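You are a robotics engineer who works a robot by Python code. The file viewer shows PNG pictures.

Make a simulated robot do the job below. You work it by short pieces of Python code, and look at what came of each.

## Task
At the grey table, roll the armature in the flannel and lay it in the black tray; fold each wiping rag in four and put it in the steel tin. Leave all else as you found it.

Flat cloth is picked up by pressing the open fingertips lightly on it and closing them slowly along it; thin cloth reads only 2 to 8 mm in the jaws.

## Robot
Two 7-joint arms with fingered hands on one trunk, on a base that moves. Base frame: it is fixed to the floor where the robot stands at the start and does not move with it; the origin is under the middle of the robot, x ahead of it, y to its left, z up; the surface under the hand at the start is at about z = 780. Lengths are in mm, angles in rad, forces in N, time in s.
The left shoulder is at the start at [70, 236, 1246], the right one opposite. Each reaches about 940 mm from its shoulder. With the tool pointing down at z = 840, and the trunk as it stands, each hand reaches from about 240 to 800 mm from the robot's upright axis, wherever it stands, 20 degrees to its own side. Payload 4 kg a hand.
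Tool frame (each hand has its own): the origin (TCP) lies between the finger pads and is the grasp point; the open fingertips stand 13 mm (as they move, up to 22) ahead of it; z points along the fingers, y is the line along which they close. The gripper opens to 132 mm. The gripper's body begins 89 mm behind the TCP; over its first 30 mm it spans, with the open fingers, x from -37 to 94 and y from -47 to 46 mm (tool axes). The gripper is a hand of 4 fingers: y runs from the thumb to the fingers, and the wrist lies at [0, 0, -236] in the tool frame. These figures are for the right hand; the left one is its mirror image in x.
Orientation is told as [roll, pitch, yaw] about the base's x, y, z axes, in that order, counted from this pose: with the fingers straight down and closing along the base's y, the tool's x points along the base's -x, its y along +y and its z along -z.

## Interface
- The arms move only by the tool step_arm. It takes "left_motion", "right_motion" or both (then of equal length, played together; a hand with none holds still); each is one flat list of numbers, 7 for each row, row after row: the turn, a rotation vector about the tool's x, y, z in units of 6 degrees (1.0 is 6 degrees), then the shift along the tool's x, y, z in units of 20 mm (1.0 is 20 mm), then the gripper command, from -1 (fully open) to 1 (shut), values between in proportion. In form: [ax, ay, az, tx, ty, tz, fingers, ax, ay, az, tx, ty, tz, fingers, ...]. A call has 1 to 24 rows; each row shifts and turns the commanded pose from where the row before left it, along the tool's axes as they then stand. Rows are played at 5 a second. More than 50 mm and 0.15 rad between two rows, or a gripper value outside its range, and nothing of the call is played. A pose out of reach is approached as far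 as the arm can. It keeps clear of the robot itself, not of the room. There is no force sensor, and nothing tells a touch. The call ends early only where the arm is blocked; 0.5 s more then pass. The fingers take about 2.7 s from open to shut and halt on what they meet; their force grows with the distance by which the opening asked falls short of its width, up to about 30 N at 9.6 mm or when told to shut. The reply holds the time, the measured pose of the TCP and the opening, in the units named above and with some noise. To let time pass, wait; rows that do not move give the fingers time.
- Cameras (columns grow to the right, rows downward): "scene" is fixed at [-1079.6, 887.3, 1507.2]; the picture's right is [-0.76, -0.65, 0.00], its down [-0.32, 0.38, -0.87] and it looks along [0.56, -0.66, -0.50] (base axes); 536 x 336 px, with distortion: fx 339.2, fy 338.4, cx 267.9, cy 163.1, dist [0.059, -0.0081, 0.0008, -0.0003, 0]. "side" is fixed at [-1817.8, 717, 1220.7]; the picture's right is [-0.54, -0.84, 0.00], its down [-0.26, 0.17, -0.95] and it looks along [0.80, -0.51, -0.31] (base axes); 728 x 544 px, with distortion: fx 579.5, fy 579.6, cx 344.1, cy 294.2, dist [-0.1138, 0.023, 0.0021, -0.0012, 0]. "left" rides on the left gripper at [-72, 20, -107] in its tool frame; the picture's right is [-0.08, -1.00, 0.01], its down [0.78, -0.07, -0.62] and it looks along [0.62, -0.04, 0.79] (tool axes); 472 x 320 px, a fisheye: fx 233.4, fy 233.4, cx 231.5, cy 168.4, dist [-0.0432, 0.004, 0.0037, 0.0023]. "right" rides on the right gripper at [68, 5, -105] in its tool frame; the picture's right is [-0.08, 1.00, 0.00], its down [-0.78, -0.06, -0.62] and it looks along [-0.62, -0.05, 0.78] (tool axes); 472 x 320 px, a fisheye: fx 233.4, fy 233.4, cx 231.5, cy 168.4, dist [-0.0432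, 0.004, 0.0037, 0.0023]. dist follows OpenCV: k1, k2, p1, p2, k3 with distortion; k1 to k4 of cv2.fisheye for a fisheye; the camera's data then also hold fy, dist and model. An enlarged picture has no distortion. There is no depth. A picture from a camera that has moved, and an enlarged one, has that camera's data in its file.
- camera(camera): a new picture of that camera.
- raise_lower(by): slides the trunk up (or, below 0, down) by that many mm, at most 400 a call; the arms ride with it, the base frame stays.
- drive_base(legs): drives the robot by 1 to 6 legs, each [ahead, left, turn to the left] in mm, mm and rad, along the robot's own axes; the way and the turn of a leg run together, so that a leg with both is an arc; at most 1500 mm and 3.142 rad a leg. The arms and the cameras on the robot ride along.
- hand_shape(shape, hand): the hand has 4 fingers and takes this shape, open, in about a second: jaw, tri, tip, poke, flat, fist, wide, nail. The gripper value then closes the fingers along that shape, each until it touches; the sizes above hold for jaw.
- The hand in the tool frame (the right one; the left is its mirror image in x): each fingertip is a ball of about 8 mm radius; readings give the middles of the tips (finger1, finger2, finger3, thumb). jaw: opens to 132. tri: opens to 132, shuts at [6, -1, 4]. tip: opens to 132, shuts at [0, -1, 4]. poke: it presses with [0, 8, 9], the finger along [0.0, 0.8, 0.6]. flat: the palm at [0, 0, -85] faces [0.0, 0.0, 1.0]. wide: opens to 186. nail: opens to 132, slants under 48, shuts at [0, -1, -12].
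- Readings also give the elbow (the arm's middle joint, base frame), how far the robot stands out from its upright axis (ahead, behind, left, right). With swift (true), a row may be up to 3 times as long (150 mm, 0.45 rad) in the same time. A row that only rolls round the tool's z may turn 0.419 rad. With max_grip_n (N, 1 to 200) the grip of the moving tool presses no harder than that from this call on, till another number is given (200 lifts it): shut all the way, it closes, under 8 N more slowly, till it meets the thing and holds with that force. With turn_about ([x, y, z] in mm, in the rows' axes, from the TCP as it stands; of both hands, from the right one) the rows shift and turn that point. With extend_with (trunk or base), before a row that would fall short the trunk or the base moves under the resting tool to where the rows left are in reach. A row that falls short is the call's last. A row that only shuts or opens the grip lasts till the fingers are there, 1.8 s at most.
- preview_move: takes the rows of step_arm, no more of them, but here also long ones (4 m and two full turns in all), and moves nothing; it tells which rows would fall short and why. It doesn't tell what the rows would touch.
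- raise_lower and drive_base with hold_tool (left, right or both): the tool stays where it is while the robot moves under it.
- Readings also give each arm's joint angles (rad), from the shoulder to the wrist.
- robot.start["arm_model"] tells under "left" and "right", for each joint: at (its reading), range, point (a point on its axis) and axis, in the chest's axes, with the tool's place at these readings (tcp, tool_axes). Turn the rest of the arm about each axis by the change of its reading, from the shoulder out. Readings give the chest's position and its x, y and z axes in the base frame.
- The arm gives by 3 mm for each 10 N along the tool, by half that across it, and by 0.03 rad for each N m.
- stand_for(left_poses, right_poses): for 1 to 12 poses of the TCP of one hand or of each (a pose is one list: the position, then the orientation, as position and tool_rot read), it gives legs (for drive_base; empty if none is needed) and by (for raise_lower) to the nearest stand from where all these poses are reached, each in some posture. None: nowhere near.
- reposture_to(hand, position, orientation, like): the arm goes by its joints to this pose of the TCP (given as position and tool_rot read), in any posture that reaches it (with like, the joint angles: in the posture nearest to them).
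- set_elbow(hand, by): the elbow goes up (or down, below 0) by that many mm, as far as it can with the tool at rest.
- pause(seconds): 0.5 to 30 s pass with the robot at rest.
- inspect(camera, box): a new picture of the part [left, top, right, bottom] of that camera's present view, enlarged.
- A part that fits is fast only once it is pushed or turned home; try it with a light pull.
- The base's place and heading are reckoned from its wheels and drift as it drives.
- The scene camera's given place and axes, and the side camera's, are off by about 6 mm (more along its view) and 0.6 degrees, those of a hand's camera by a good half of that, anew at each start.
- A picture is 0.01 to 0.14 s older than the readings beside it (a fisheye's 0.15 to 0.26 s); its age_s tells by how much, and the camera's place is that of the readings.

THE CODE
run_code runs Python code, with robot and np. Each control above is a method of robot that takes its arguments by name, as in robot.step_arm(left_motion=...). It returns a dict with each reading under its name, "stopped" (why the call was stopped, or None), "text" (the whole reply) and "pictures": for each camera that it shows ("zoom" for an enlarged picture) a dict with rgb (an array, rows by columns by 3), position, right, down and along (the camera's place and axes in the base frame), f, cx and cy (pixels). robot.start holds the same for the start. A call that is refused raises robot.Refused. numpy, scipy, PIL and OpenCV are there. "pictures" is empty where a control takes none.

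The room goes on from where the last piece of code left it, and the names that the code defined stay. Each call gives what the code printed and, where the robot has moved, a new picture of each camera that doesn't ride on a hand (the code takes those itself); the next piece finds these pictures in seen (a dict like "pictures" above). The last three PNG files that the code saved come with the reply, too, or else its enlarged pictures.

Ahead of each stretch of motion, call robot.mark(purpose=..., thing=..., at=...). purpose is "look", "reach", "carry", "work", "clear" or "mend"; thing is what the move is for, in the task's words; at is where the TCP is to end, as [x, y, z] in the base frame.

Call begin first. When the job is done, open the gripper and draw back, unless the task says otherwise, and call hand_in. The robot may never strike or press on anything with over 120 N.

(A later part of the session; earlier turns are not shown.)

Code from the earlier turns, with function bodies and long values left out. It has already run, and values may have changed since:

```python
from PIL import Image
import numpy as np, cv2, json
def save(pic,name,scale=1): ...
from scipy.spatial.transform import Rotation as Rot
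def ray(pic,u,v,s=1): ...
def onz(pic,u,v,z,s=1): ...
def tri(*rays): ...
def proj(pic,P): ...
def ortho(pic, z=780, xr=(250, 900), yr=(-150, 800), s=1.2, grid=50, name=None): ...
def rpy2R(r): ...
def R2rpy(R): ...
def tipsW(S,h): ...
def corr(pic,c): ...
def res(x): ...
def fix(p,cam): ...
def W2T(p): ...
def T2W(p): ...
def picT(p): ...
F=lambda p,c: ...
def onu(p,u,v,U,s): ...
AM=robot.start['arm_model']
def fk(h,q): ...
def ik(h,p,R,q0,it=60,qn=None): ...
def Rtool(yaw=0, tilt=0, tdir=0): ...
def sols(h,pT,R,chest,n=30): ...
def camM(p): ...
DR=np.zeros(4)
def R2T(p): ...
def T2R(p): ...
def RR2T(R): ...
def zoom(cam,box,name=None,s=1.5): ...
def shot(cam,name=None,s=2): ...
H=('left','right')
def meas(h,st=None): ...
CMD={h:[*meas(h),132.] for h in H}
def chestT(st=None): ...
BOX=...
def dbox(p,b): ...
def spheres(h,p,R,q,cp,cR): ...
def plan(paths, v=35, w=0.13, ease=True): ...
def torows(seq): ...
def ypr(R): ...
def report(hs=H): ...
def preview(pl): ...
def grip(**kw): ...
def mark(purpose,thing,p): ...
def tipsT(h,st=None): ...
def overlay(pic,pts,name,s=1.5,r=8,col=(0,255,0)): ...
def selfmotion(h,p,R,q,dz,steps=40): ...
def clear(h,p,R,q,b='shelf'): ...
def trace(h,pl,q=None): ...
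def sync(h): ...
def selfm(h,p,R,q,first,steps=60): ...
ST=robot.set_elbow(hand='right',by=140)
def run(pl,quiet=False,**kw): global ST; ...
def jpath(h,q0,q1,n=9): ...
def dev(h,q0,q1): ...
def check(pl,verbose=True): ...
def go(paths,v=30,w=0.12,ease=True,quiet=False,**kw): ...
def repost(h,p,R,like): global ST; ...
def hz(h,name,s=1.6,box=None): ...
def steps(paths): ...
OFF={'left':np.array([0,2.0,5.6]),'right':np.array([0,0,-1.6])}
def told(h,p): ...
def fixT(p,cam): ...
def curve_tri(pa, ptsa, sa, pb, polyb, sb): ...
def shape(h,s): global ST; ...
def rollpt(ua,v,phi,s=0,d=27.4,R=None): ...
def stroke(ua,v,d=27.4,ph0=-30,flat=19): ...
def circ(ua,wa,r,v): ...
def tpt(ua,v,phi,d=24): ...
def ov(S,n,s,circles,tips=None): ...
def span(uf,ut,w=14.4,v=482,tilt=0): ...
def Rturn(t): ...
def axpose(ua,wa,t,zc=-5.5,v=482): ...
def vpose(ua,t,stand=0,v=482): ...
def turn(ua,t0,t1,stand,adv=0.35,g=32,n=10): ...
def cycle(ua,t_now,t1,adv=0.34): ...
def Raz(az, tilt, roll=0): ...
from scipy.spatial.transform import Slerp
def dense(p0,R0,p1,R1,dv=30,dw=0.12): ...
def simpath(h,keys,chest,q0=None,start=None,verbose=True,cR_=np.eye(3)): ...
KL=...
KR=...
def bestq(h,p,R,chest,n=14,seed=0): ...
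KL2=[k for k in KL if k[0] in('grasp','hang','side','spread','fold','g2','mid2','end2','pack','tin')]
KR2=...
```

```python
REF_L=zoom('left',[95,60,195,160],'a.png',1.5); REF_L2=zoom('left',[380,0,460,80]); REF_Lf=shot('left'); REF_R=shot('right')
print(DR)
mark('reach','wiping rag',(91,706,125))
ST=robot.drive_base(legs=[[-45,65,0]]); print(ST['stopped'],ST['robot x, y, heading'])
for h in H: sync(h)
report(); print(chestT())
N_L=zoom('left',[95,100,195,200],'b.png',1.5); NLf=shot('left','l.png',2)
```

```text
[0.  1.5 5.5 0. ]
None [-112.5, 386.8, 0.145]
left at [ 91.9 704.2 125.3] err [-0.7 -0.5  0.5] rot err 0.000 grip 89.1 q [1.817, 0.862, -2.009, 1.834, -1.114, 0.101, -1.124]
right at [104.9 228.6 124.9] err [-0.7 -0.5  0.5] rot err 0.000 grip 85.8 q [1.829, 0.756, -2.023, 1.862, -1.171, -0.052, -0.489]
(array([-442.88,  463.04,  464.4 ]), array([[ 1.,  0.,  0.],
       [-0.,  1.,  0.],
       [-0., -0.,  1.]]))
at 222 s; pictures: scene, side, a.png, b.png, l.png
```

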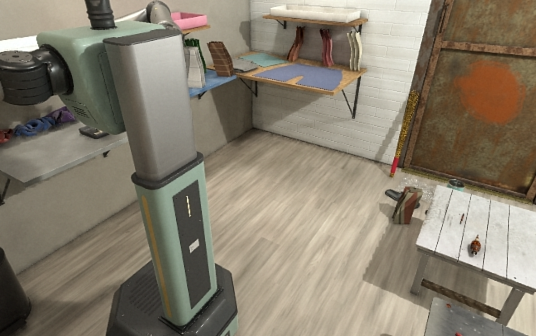

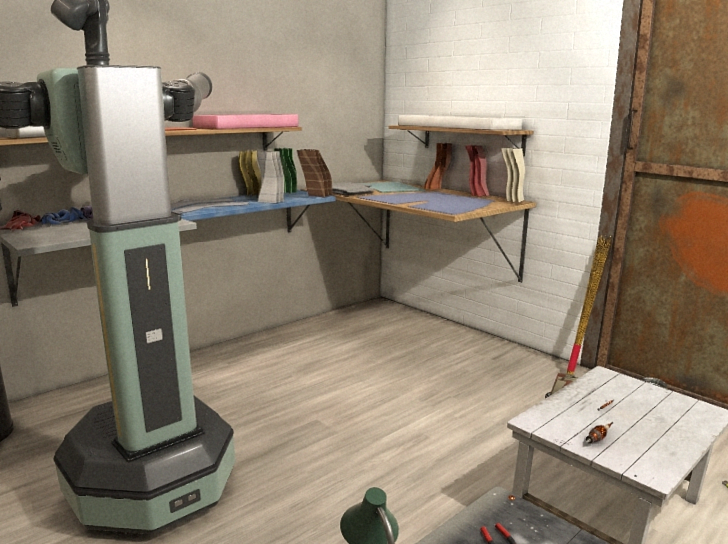

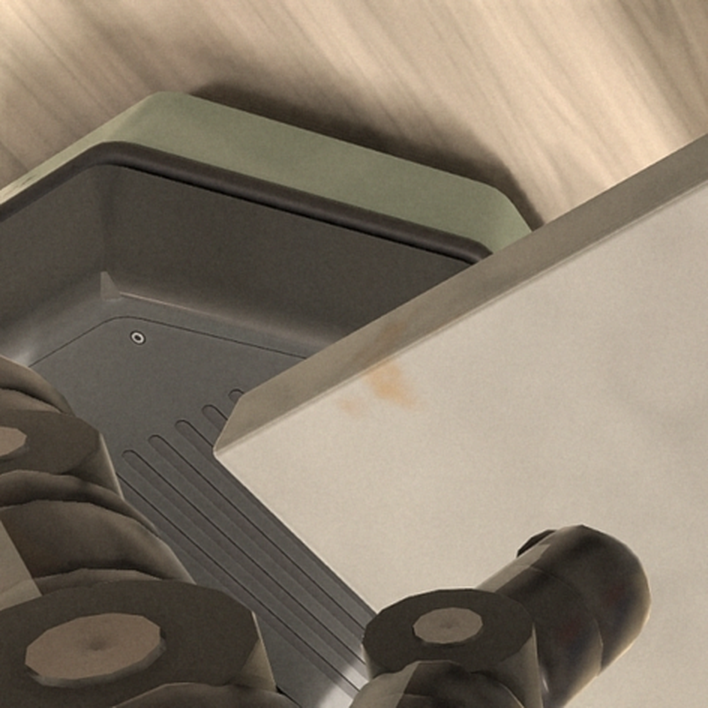

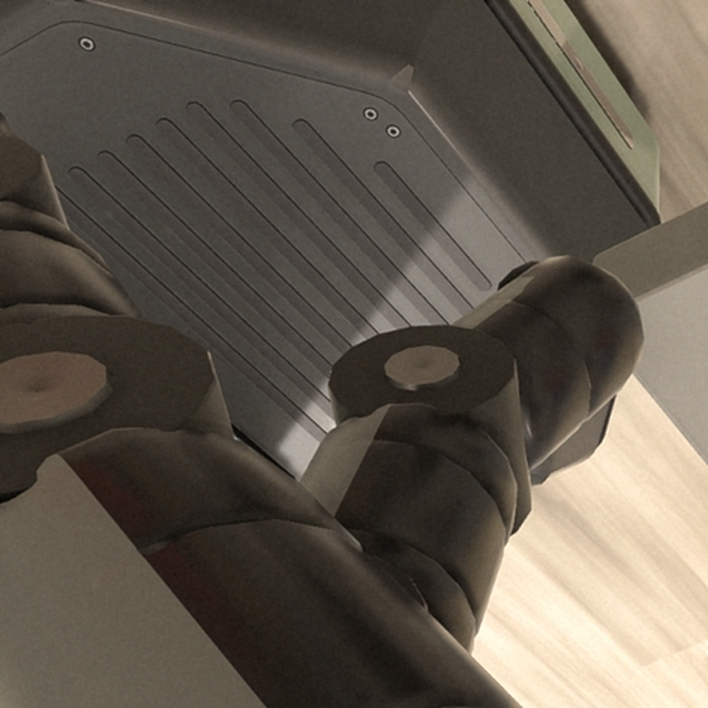

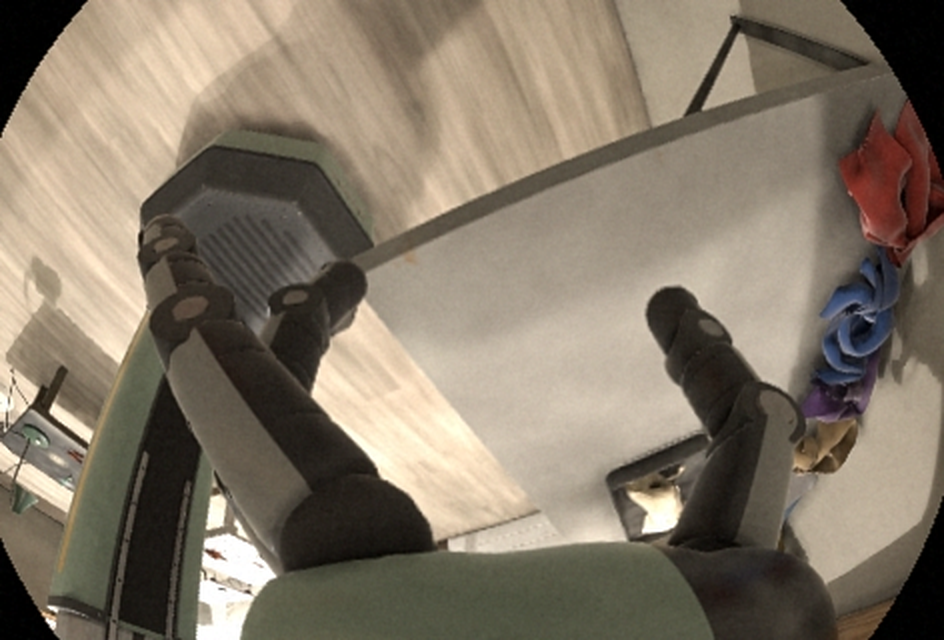

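```python
N1=zoom('left',[160,90,260,190]); N2=zoom('left',[400,35,460,115])
i0=ortho(REF_L,0,(-30,70),(600,700),5,20); i1=ortho(N1,0,(-30,70),(600,700),5,20)
j0=ortho(REF_L2,4,(330,470),(570,680),4.5,20); j1=ortho(N2,4,(330,470),(570,680),4.5,20)
Image.fromarray(np.hstack([i0,i1])).save('a.png'); Image.fromarray(np.hstack([j0,j1])).save('b.png')
```

```text
at 222 s; pictures: a.png, b.png
```

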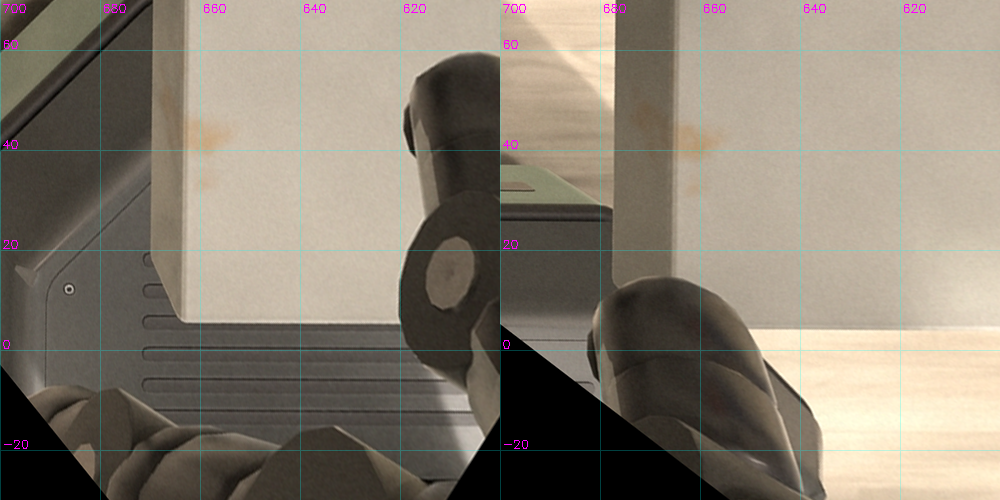

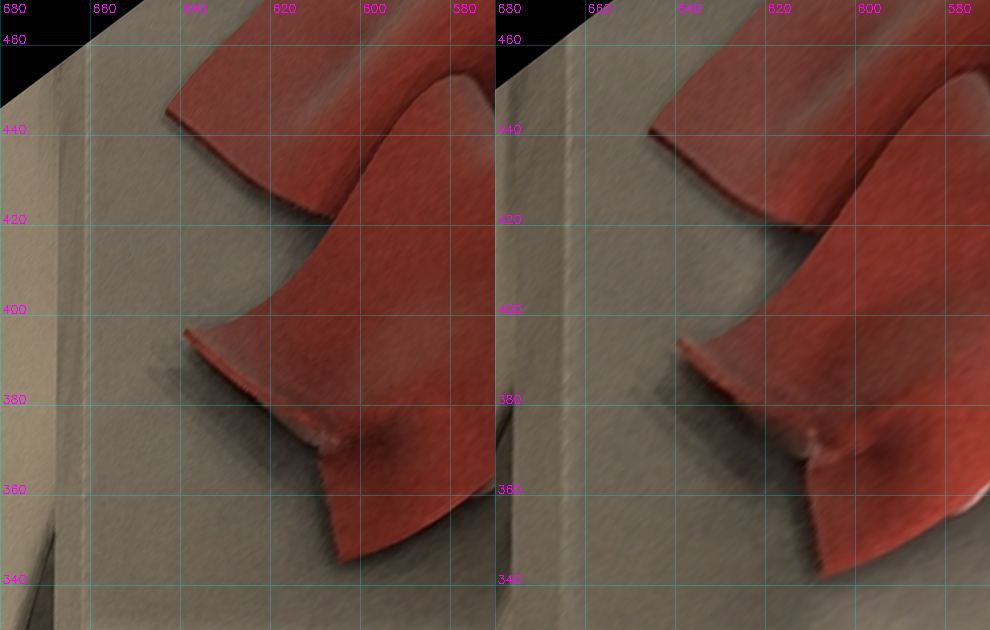

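```python
DR[1]+=1.5; DR[2]-=2.2
for h in H: CMD[h][0]=CMD[h][0]+[1.5,-2.2,0]
Rg=Raz(-15,38,90); pg=told('left',(388,598,14)); 
pre=pg-Rg[:,2]*85
pl=plan({'left':[((220,650,120),Raz(-20,25,70),85),(pre,Rg,80)]},v=32)
full=plan({'left':[((220,650,120),Raz(-20,25,70),85),(pre,Rg,80),(pg,Rg,80)]},v=32)
print(check(full)); trace('left',{'left':full['left'][-3:]}); preview(full)
```

```text
left rows 18 ikerr 0.000 {'shelf': (44, 'wrist', 15)} q [ 1.43  0.18 -2.21  0.72 -0.4   0.05 -2.57] min margin 0.35 (J3)
True
[366. 606.  59.] [ 1.59  0.29 -2.28  1.02 -0.41 -0.04 -2.47] [-36. 770. 450.] (7, 'j5') 0.000
[382. 602.  32.] [ 1.5   0.21 -2.29  0.83 -0.38  0.03 -2.49] [-34. 743. 419.] (19, 'j5') 0.000
[388. 600.  20.] [ 1.45  0.17 -2.29  0.73 -0.36  0.07 -2.5 ] [-34. 730. 403.] (29, 'j5') 0.000
every row is in reach
at 222 s; pictures: scene, side
```

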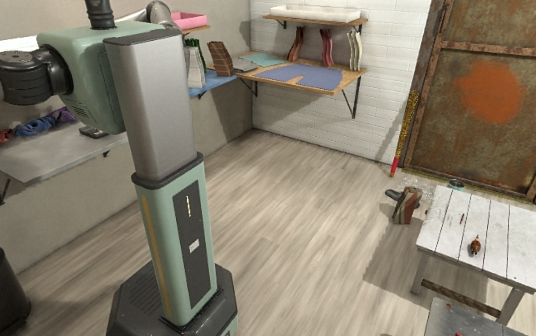

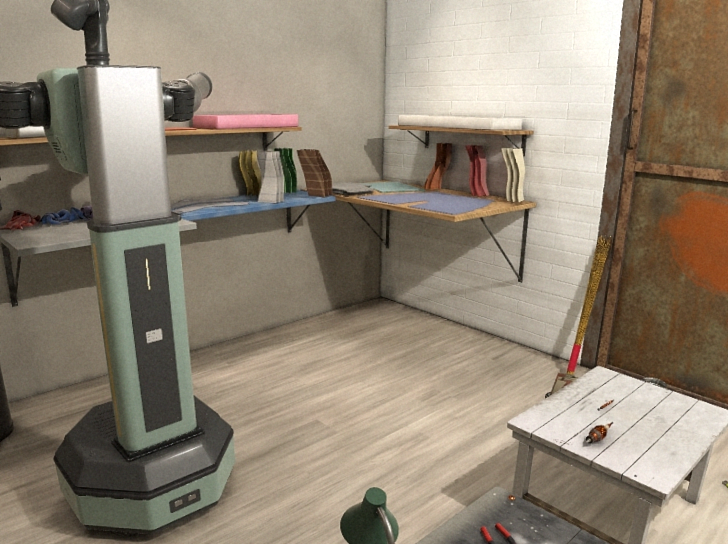

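```python
def clear(h,p,R,q,b='shelf'):
    c_,r_=chestT(); return min((round(dbox(c,BOX[b])-r),n) for n,c,r in spheres(h,p,R,q,c_,r_))
cp,cR=chestT()
mark('reach','red wiping rag',pg)
assert check(pl); run(pl)
A=shot('left','l.png',2)
A2=zoom('left',[150,30,320,200],'z.png',2)
print(proj(A2,pg-OFF['left'])*2)
```

```text
left rows 15 ikerr 0.000 {'shelf': (46, 'wrist', 15)} q [ 1.65  0.41 -2.19  1.23 -0.49 -0.14 -2.5 ] min margin 0.36 (J5)
left at [336.3 613.5  87.2] err [-1.2 -0.   0.6] rot err 0.004 grip 78.6 q [1.66, 0.428, -2.189, 1.271, -0.501, -0.164, -2.499]
t 226.2
[511.05 459.15]
at 226 s; pictures: scene, side, l.png, z.png
```

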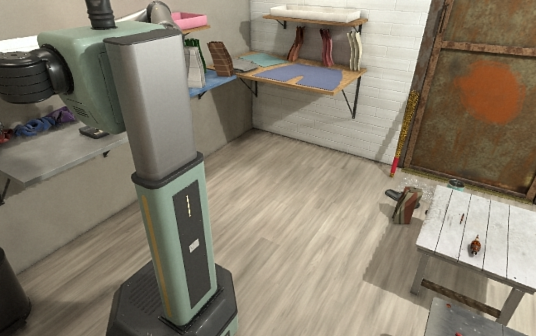

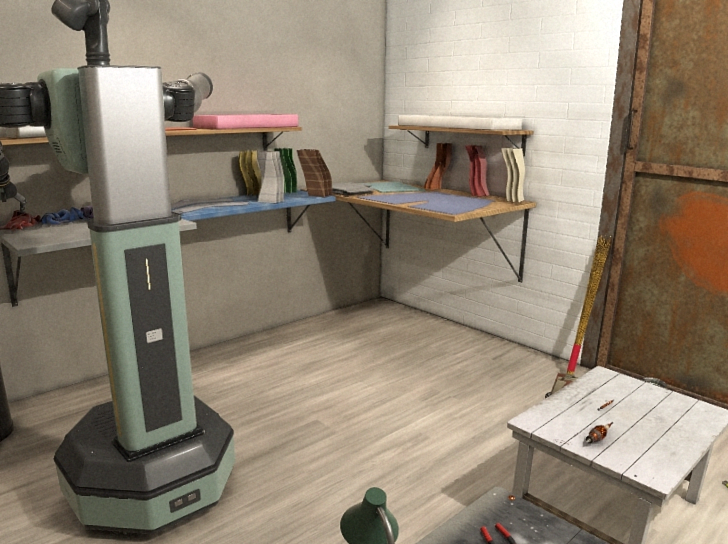

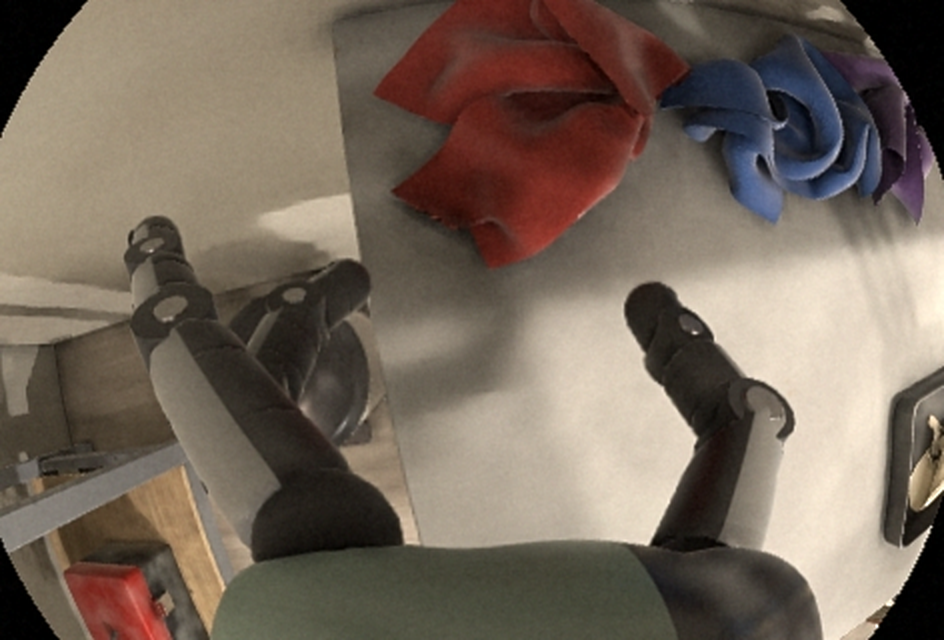

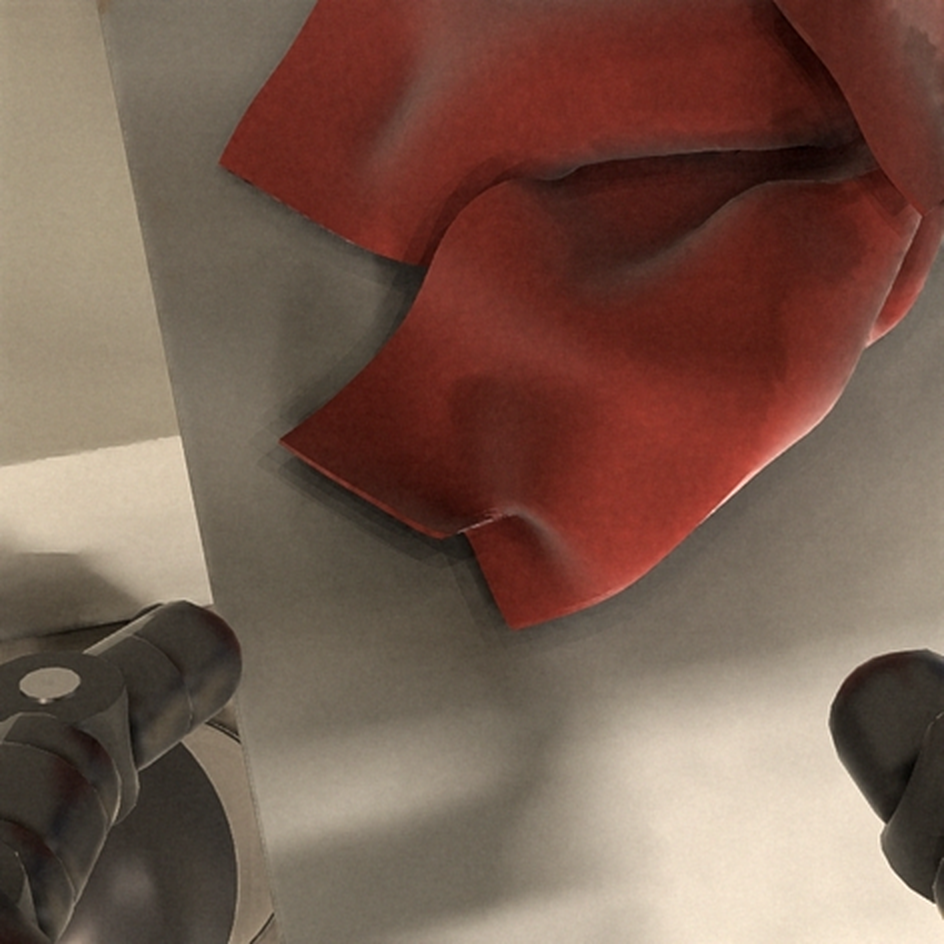

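```python
pg=told('left',(390,596,13))
pl=plan({'left':[(pg-Rg[:,2]*14,Rg,82,22),(pg,Rg,82,7)]},v=22)
assert check(pl); run(pl); print(tipsT('left')-OFF['left'])
pl=steps({'left':[(None,None,g) for g in (72,62,52,42,32,22,12,2,0,0)]})
run(pl,max_grip_n=14); print(ST['left_fingertips'])
A=shot('left','l.png',2)
```

```text
left rows 7 ikerr 0.000 {'shelf': (46, 'wrist', 0)} q [ 1.43  0.18 -2.21  0.71 -0.4   0.05 -2.57] min margin 0.35 (J3)
left at [389.1 597.6  19.5] err [-0.9 -0.4  0.9] rot err 0.006 grip 80.7 q [1.445, 0.195, -2.21, 0.763, -0.408, 0.024, -2.566]
t 227.9
[[426.01 690.78  37.82]
 [404.82 640.52  10.06]
 [390.86 701.2    9.37]
 [378.41 546.66  10.91]]
left at [389.  597.3  19.5] err [-1.  -0.7  0.9] rot err 0.004 grip 10.8 q [1.445, 0.195, -2.208, 0.764, -0.408, 0.024, -2.566]
t 231.2
[[-22.9, 87.8, 0.7], [-0.1, 7.1, 1.6], [23.3, 77.8, 2.7], [0.3, -12.6, 3.5]]
at 231 s; pictures: scene, side, l.png
```

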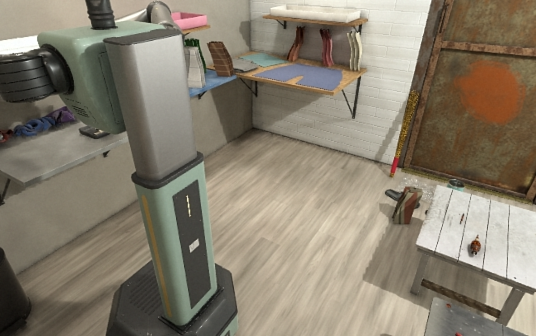

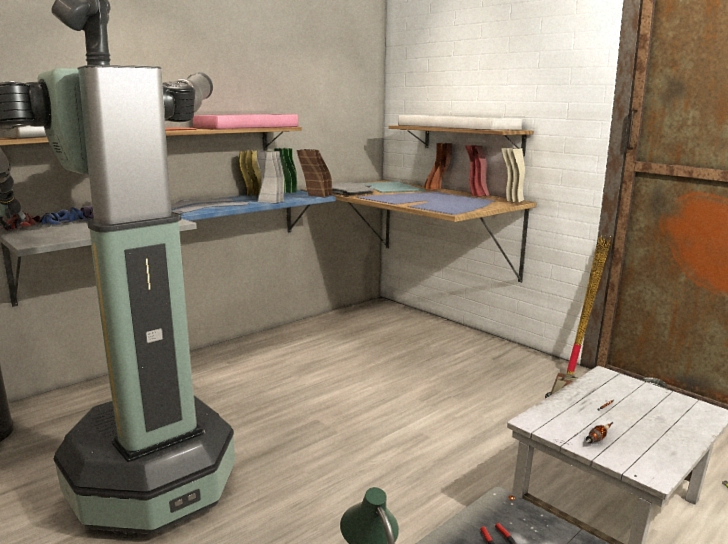

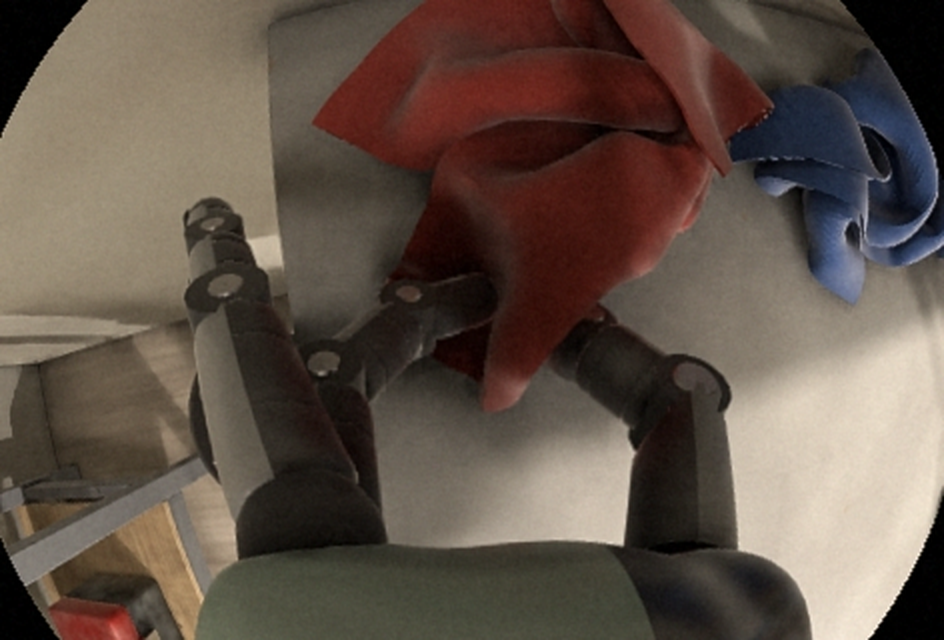

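```python
mark('carry','red wiping rag',(150,570,400))
PL={'left':[((335,605,70),Rg,None,22),((215,600,160),Raz(-25,42,80),None,32),((160,580,300),Raz(-40,52,60),None,32),((150,570,400),Raz(-45,60,50),None,26)],
    'right':[((100,235,135),Rtool(90,18,30),90),((85,265,165),Raz(45,42,40),80),((70,300,195),Raz(52,66,62),75),((65,320,205),Raz(55,80,70),70)]}
pl=plan(PL,v=30); print(check(pl)); preview(pl)
```

```text
left rows 18 ikerr 0.001 {'shelf': (49, 'j5', 1)} q [ 2.14  1.1  -1.94  2.16 -0.55 -0.05 -2.07] min margin 0.35 (J4)
right rows 18 ikerr 0.001 {} q [ 1.34  1.32 -2.07  2.16  0.34  0.14 -0.82] min margin 0.28 (J4)
True
every row is in reach
at 231 s; pictures: scene, side
```

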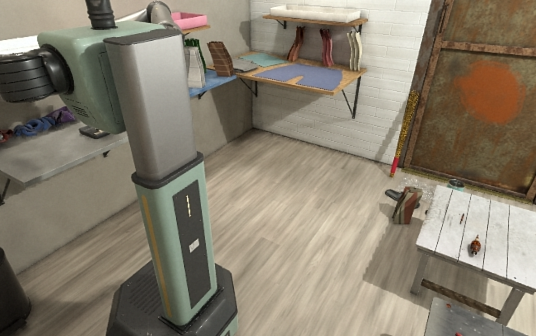

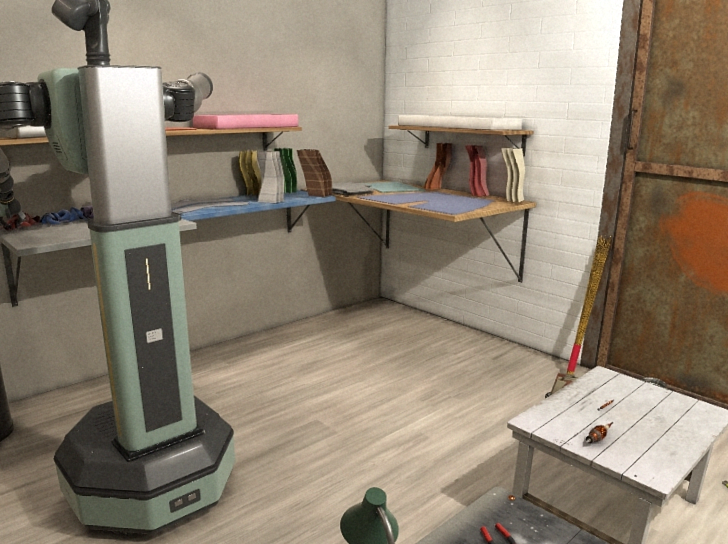

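```python
run(pl); print(ST['left_fingertips'])
def zat(cam,P,size,name=None,s=1.5):
    # zoom on a table-frame point, about size mm across (short side)
    f=shot(cam); c=proj(f,np.array(P,float)); d=np.linalg.norm(np.array(P)-f['position']); r=f['f']*size/2/d
    h_,w_=f['rgb'].shape[:2]; c=np.clip(c,[1,1],[w_-1,h_-1]); rx=min(r,c[0],w_-c[0]); ry=min(r,c[1],h_-c[1])
    return zoom(cam,[np.floor(c[0]-rx),np.floor(c[1]-ry),np.ceil(c[0]+rx),np.ceil(c[1]+ry)],name,s)
Rr=shot('right','r.png',2)
Zs=zat('scene',(150,570,230),480,'s.png',2)
Zd=zat('side',(150,570,230),480,'d.png',1.4)
```

```text
left at [148.5 569.6 400.3] err [-1.5 -0.4  0.3] rot err 0.005 grip 6.3 q [2.152, 1.091, -1.943, 2.176, -0.555, -0.065, -2.063]
right at [ 64.2 319.8 206. ] err [-0.8 -0.2  1. ] rot err 0.004 grip 69.6 q [1.302, 1.335, -2.025, 2.169, 0.326, 0.145, -0.824]
t 235.9
[[-23.1, 87.8, -0.9], [-0.5, 6.5, 2.8], [23.0, 77.7, 4.0], [0.7, -12.1, 2.2]]
at 238 s; pictures: scene, side, r.png, s.png, d.png
```

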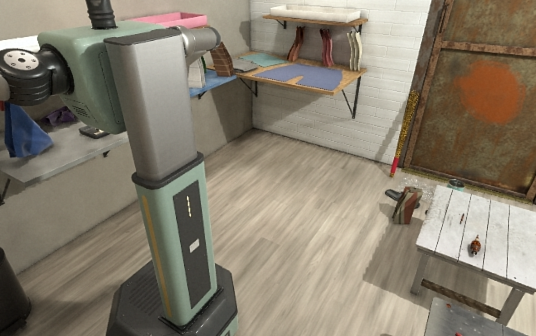

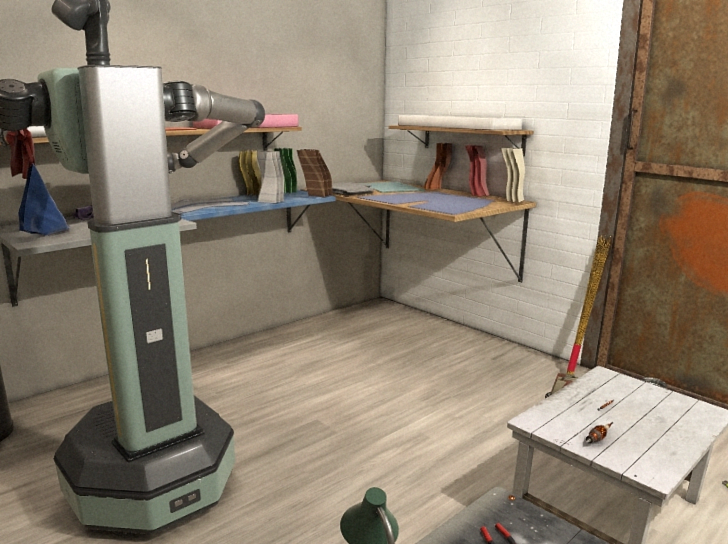

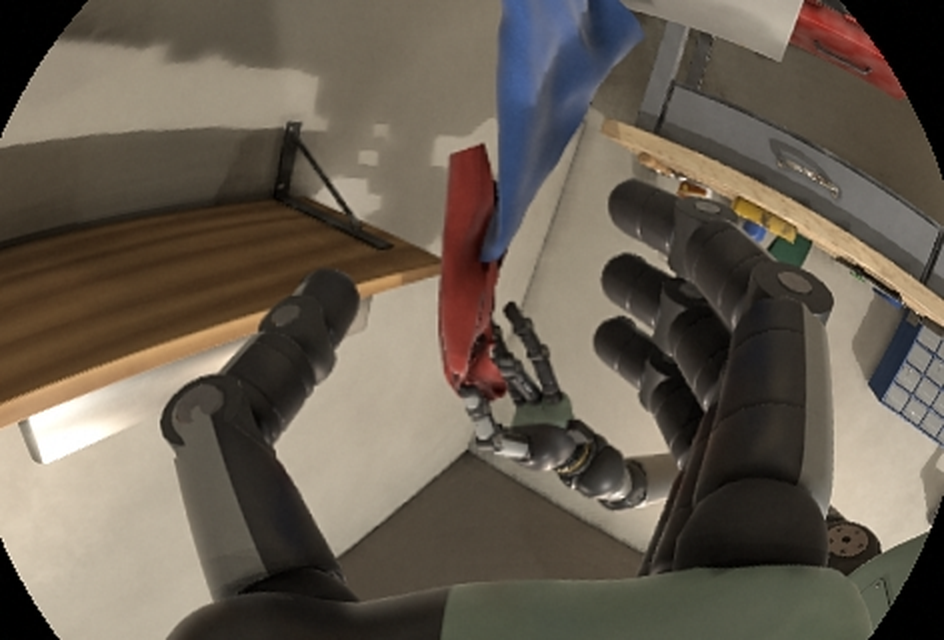

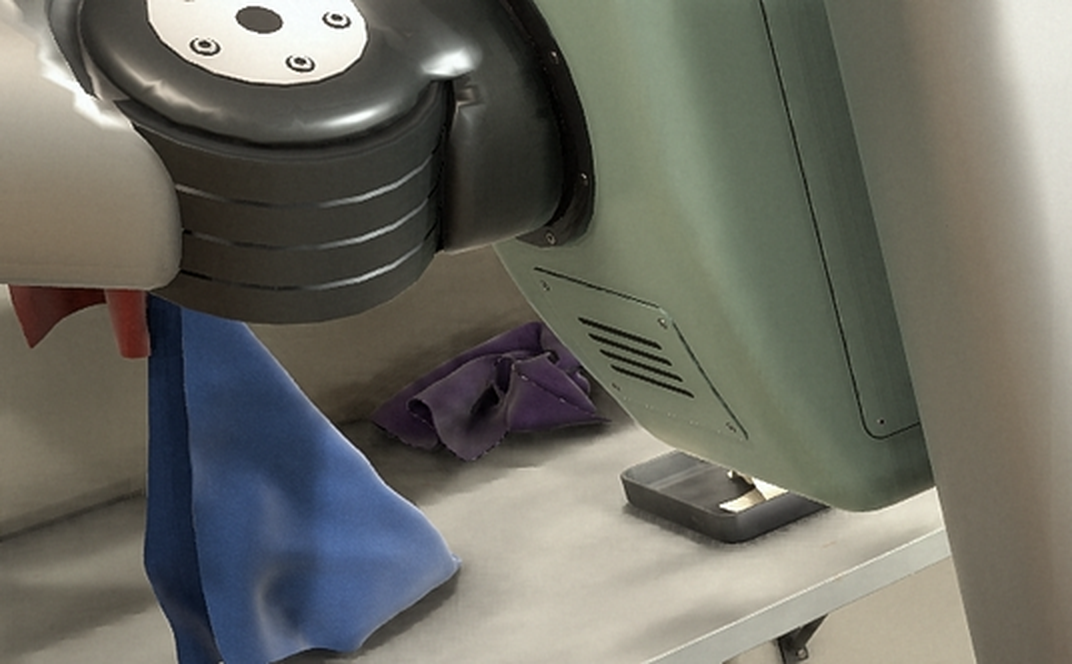

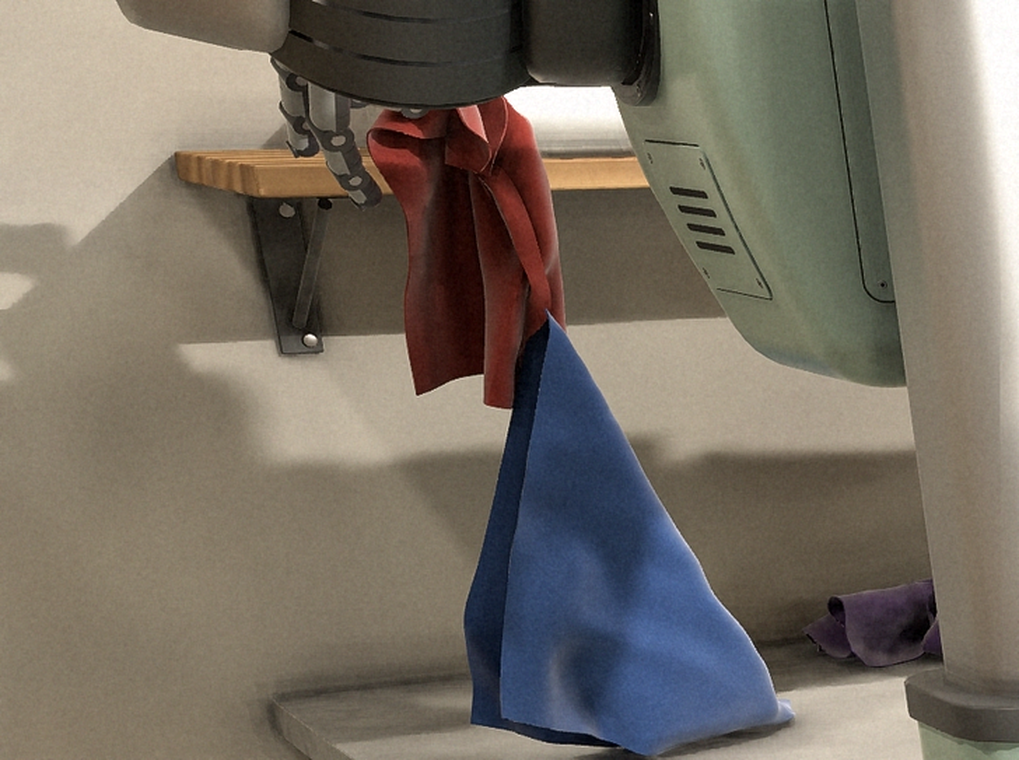

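```python
J_R=zoom('right',[205,60,285,205],'r.png',2)
J_D=zoom('side',[12,130,52,190],'d.png',1.4)
J_L=shot('left','l.png',2)
print(tri(ray(Zd,549,310,1.4),ray(Rr,492,262,2)))
```

```text
(array([160.09, 543.11, 270.1 ]), [0.6, 0.6])
at 238 s; pictures: r.png, d.png, l.png
```

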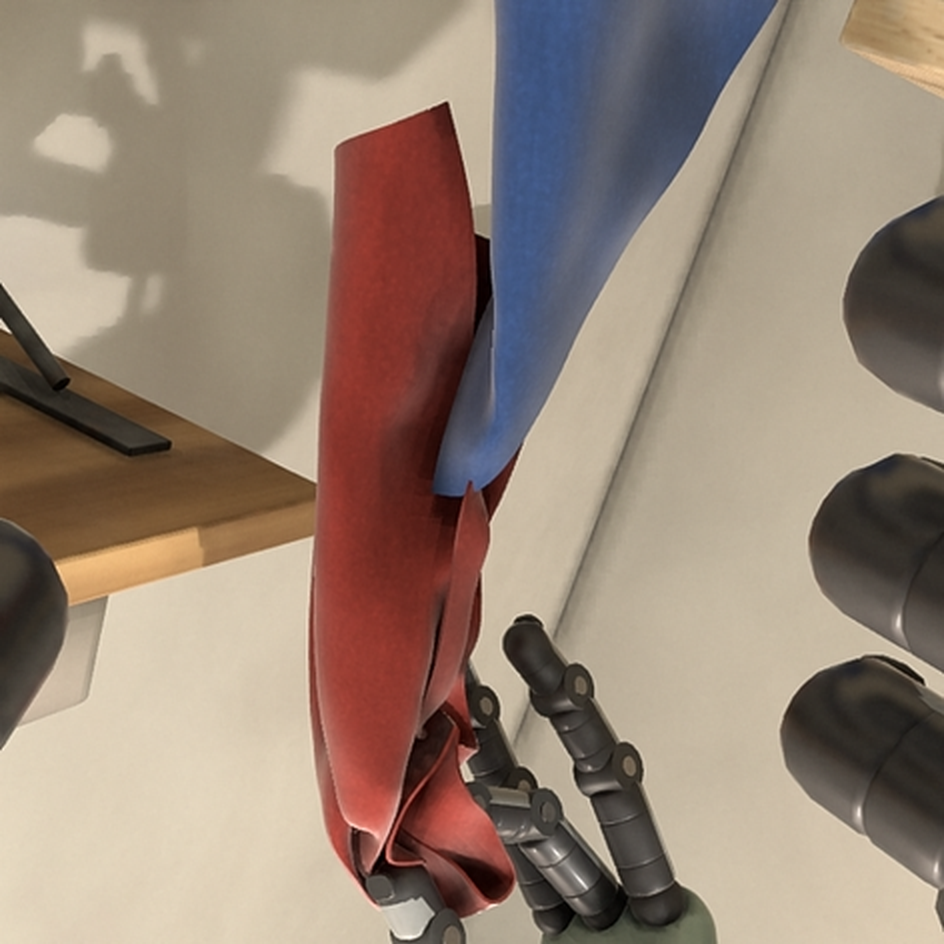

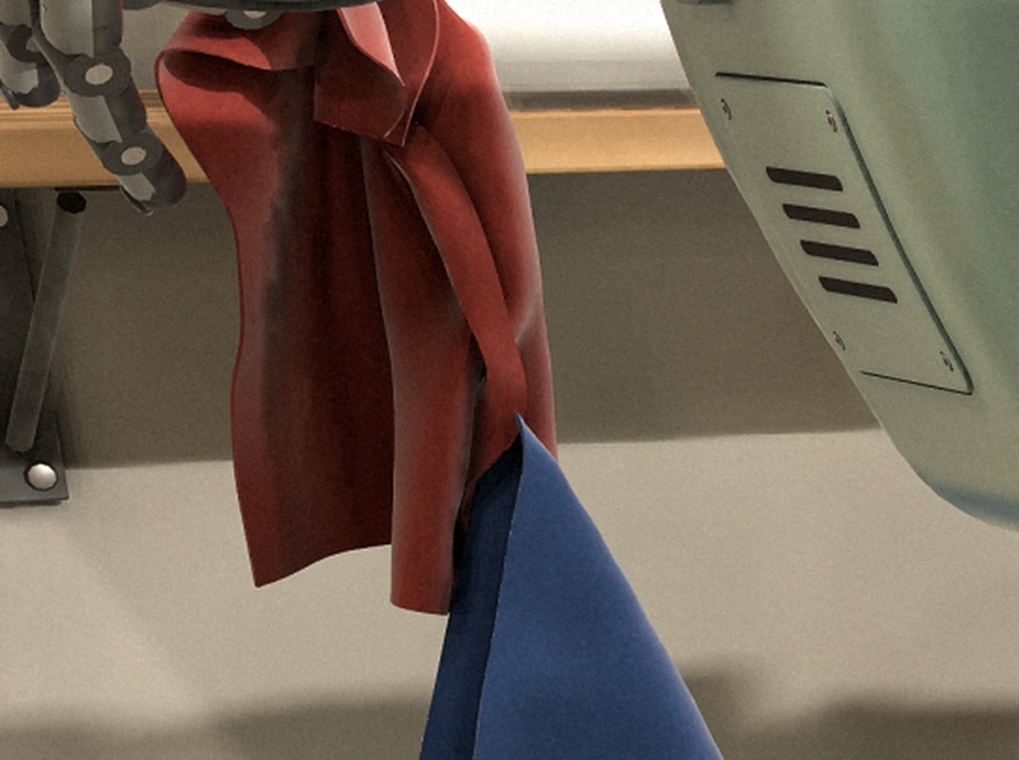

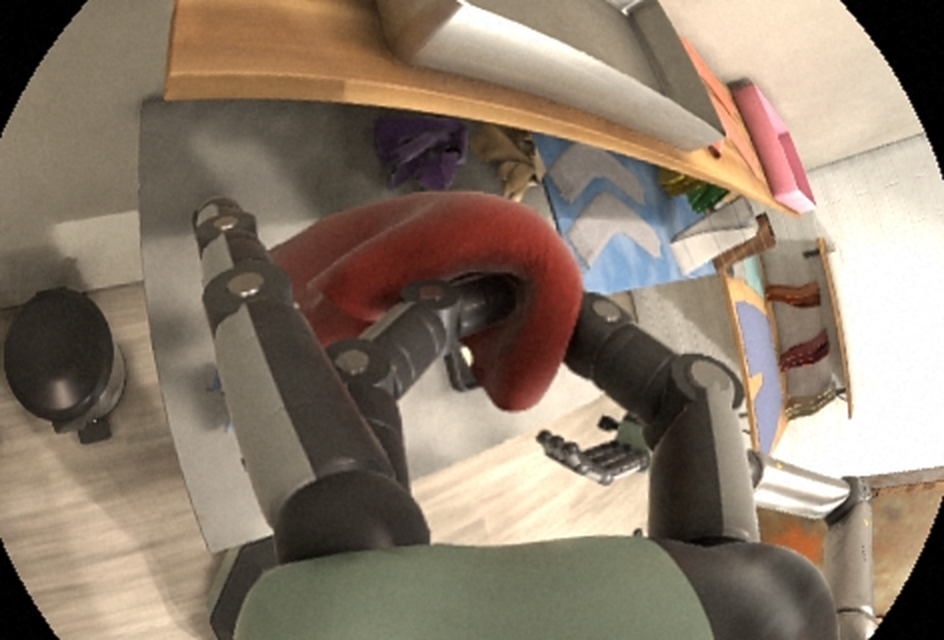

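```python
for l,d in [((447,102),(450,612)),((337,147),(392,603)),((447,102),(392,603)),((490,240),(257,586)),((470,483),(517,412)),((435,493),(517,412)),((435,493),(478,478)),((520,445),(517,412))]:
    print(l,d,tri(ray(J_R,*l,2),ray(J_D,*d,1.4)))
print('near edge'); _=curve_tri(J_D,[(518,470),(505,560),(490,650),(478,740)],1.4,J_R,[(520,445),(560,360),(610,270),(680,170),(730,70),(775,0)],2)
print('fold'); _=curve_tri(J_D,[(560,470),(620,560),(680,680)],1.4,J_R,[(495,420),(493,300),(495,150),(497,0)],2)
B_R=zoom('right',[200,0,380,60],'r.png',1.6)
B_S=zat('scene',(150,520,80),300,'s.png',1.6)
B_D=zat('side',(150,520,100),300,'d.png',1.2)
```

```text
(447, 102) (450, 612) (array([209.28, 561.87, 196.36]), [14.0, 14.0])
(337, 147) (392, 603) (array([242.61, 569.41, 206.87]), [3.9, 3.9])
(447, 102) (392, 603) (array([216.81, 575.29, 198.23]), [15.0, 15.0])
(490, 240) (257, 586) (array([207.71, 610.13, 219.63]), [1.8, 1.8])
(470, 483) (517, 412) (array([161.21, 544.66, 269.41]), [1.1, 1.1])
(435, 493) (517, 412) (array([168.57, 542.06, 271.83]), [2.0, 2.0])
(435, 493) (478, 478) (array([171.04, 551.12, 263.66]), [12.7, 12.7])
(520, 445) (517, 412) (array([153.25, 548.3 , 263.05]), [8.3, 8.3])
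near edge
(518, 470) [152.3 548.6 254.7] [0.2, 0.2]
(505, 560) [151.6 556.  229.7] [0.1, 0.1]
(490, 650) [149.2 564.3 205.2] [0.2, 0.2]
(478, 740) [143.9 572.5 180.6] [0.2, 0.2]
fold
(560, 470) [156.8 537.3 251. ] [2.9, 2.9]
(620, 560) [157.5 524.6 227.1] [0.2, 0.2]
(680, 680) [163.5 512.4 190.7] [0.2, 0.2]
at 238 s; pictures: r.png, s.png, d.png
```

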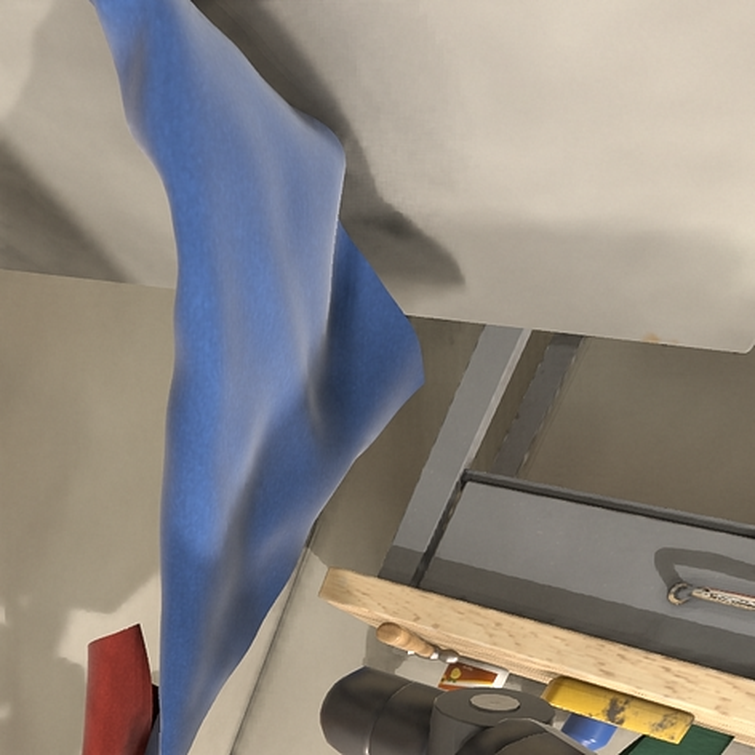

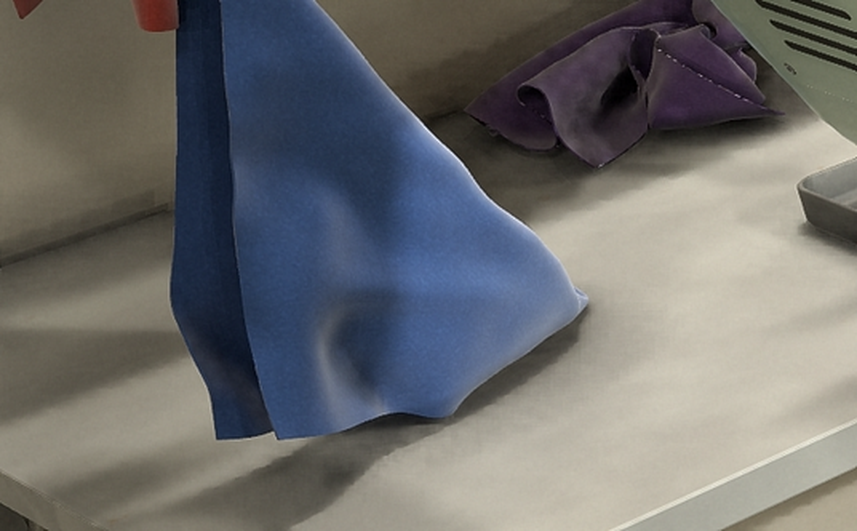

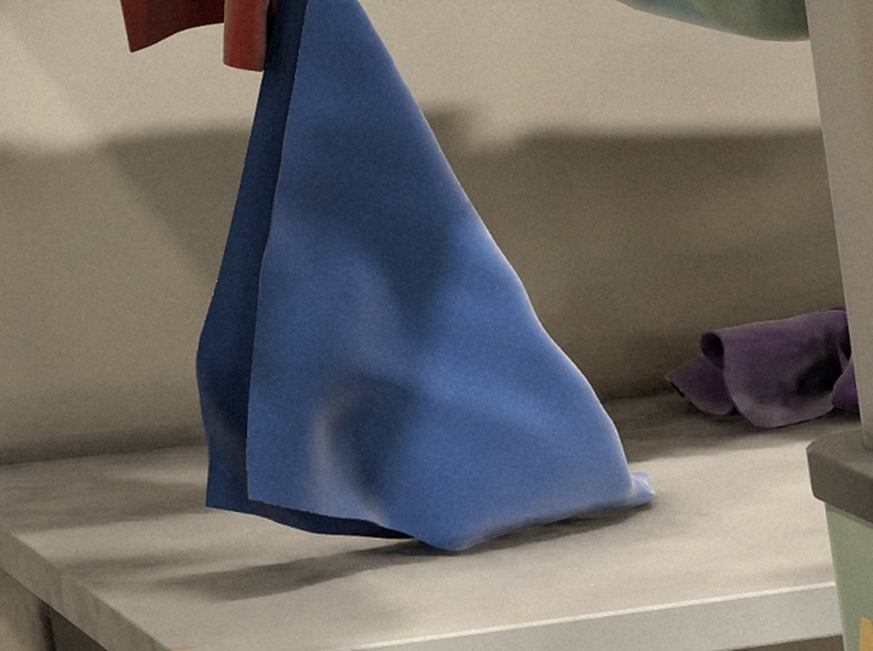

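```python
Rv=Raz(72,55,82); pv=told('right',(160,541,245))
mark('mend','blue wiping rag caught on the red one',pv)
shape('right','tip')
pre=pv-Rv[:,2]*38
pl=plan({'right':[((110,430,265),Raz(63,66,76),80),(pre,Rv,52)]},v=32)
assert check(pl); run(pl)
def hview(h,name,s=2,half=70,P=None):
    f=shot(h); p,R_=meas(h); c=proj(f,(p-OFF[h]) if P is None else np.array(P,float))
    return zoom(h,[max(0,c[0]-half),max(0,c[1]-half),min(472,c[0]+half),min(320,c[1]+half)],name,s)
V=hview('right','r.png',2,80)
overlay(V,[pv-OFF['right']],'r.png',2,3)
D=zat('side',(160,541,260),200,'d.png',1.2); overlay(D,np.vstack([tipsT('right')-OFF['right'],pv-OFF['right']]),'d.png',1.2,8)
```

```text
right tip None [[23.0, 97.6, -7.9], [0.0, 72.6, 5.9], [-23.6, 100.2, -9.6], [0.3, -71.7, 5.5]]
right rows 9 ikerr 0.000 {} q [ 1.7   0.66 -1.82  1.81 -0.42  0.13 -0.15] min margin 0.32 (J4)
right at [149.5 510.7 266.4] err [-0.9 -0.7  1.2] rot err 0.007 grip 51.3 q [1.74, 0.67, -1.857, 1.836, -0.394, 0.127, -0.127]
t 241.8
at 242 s; pictures: scene, side, r.png, d.png
```

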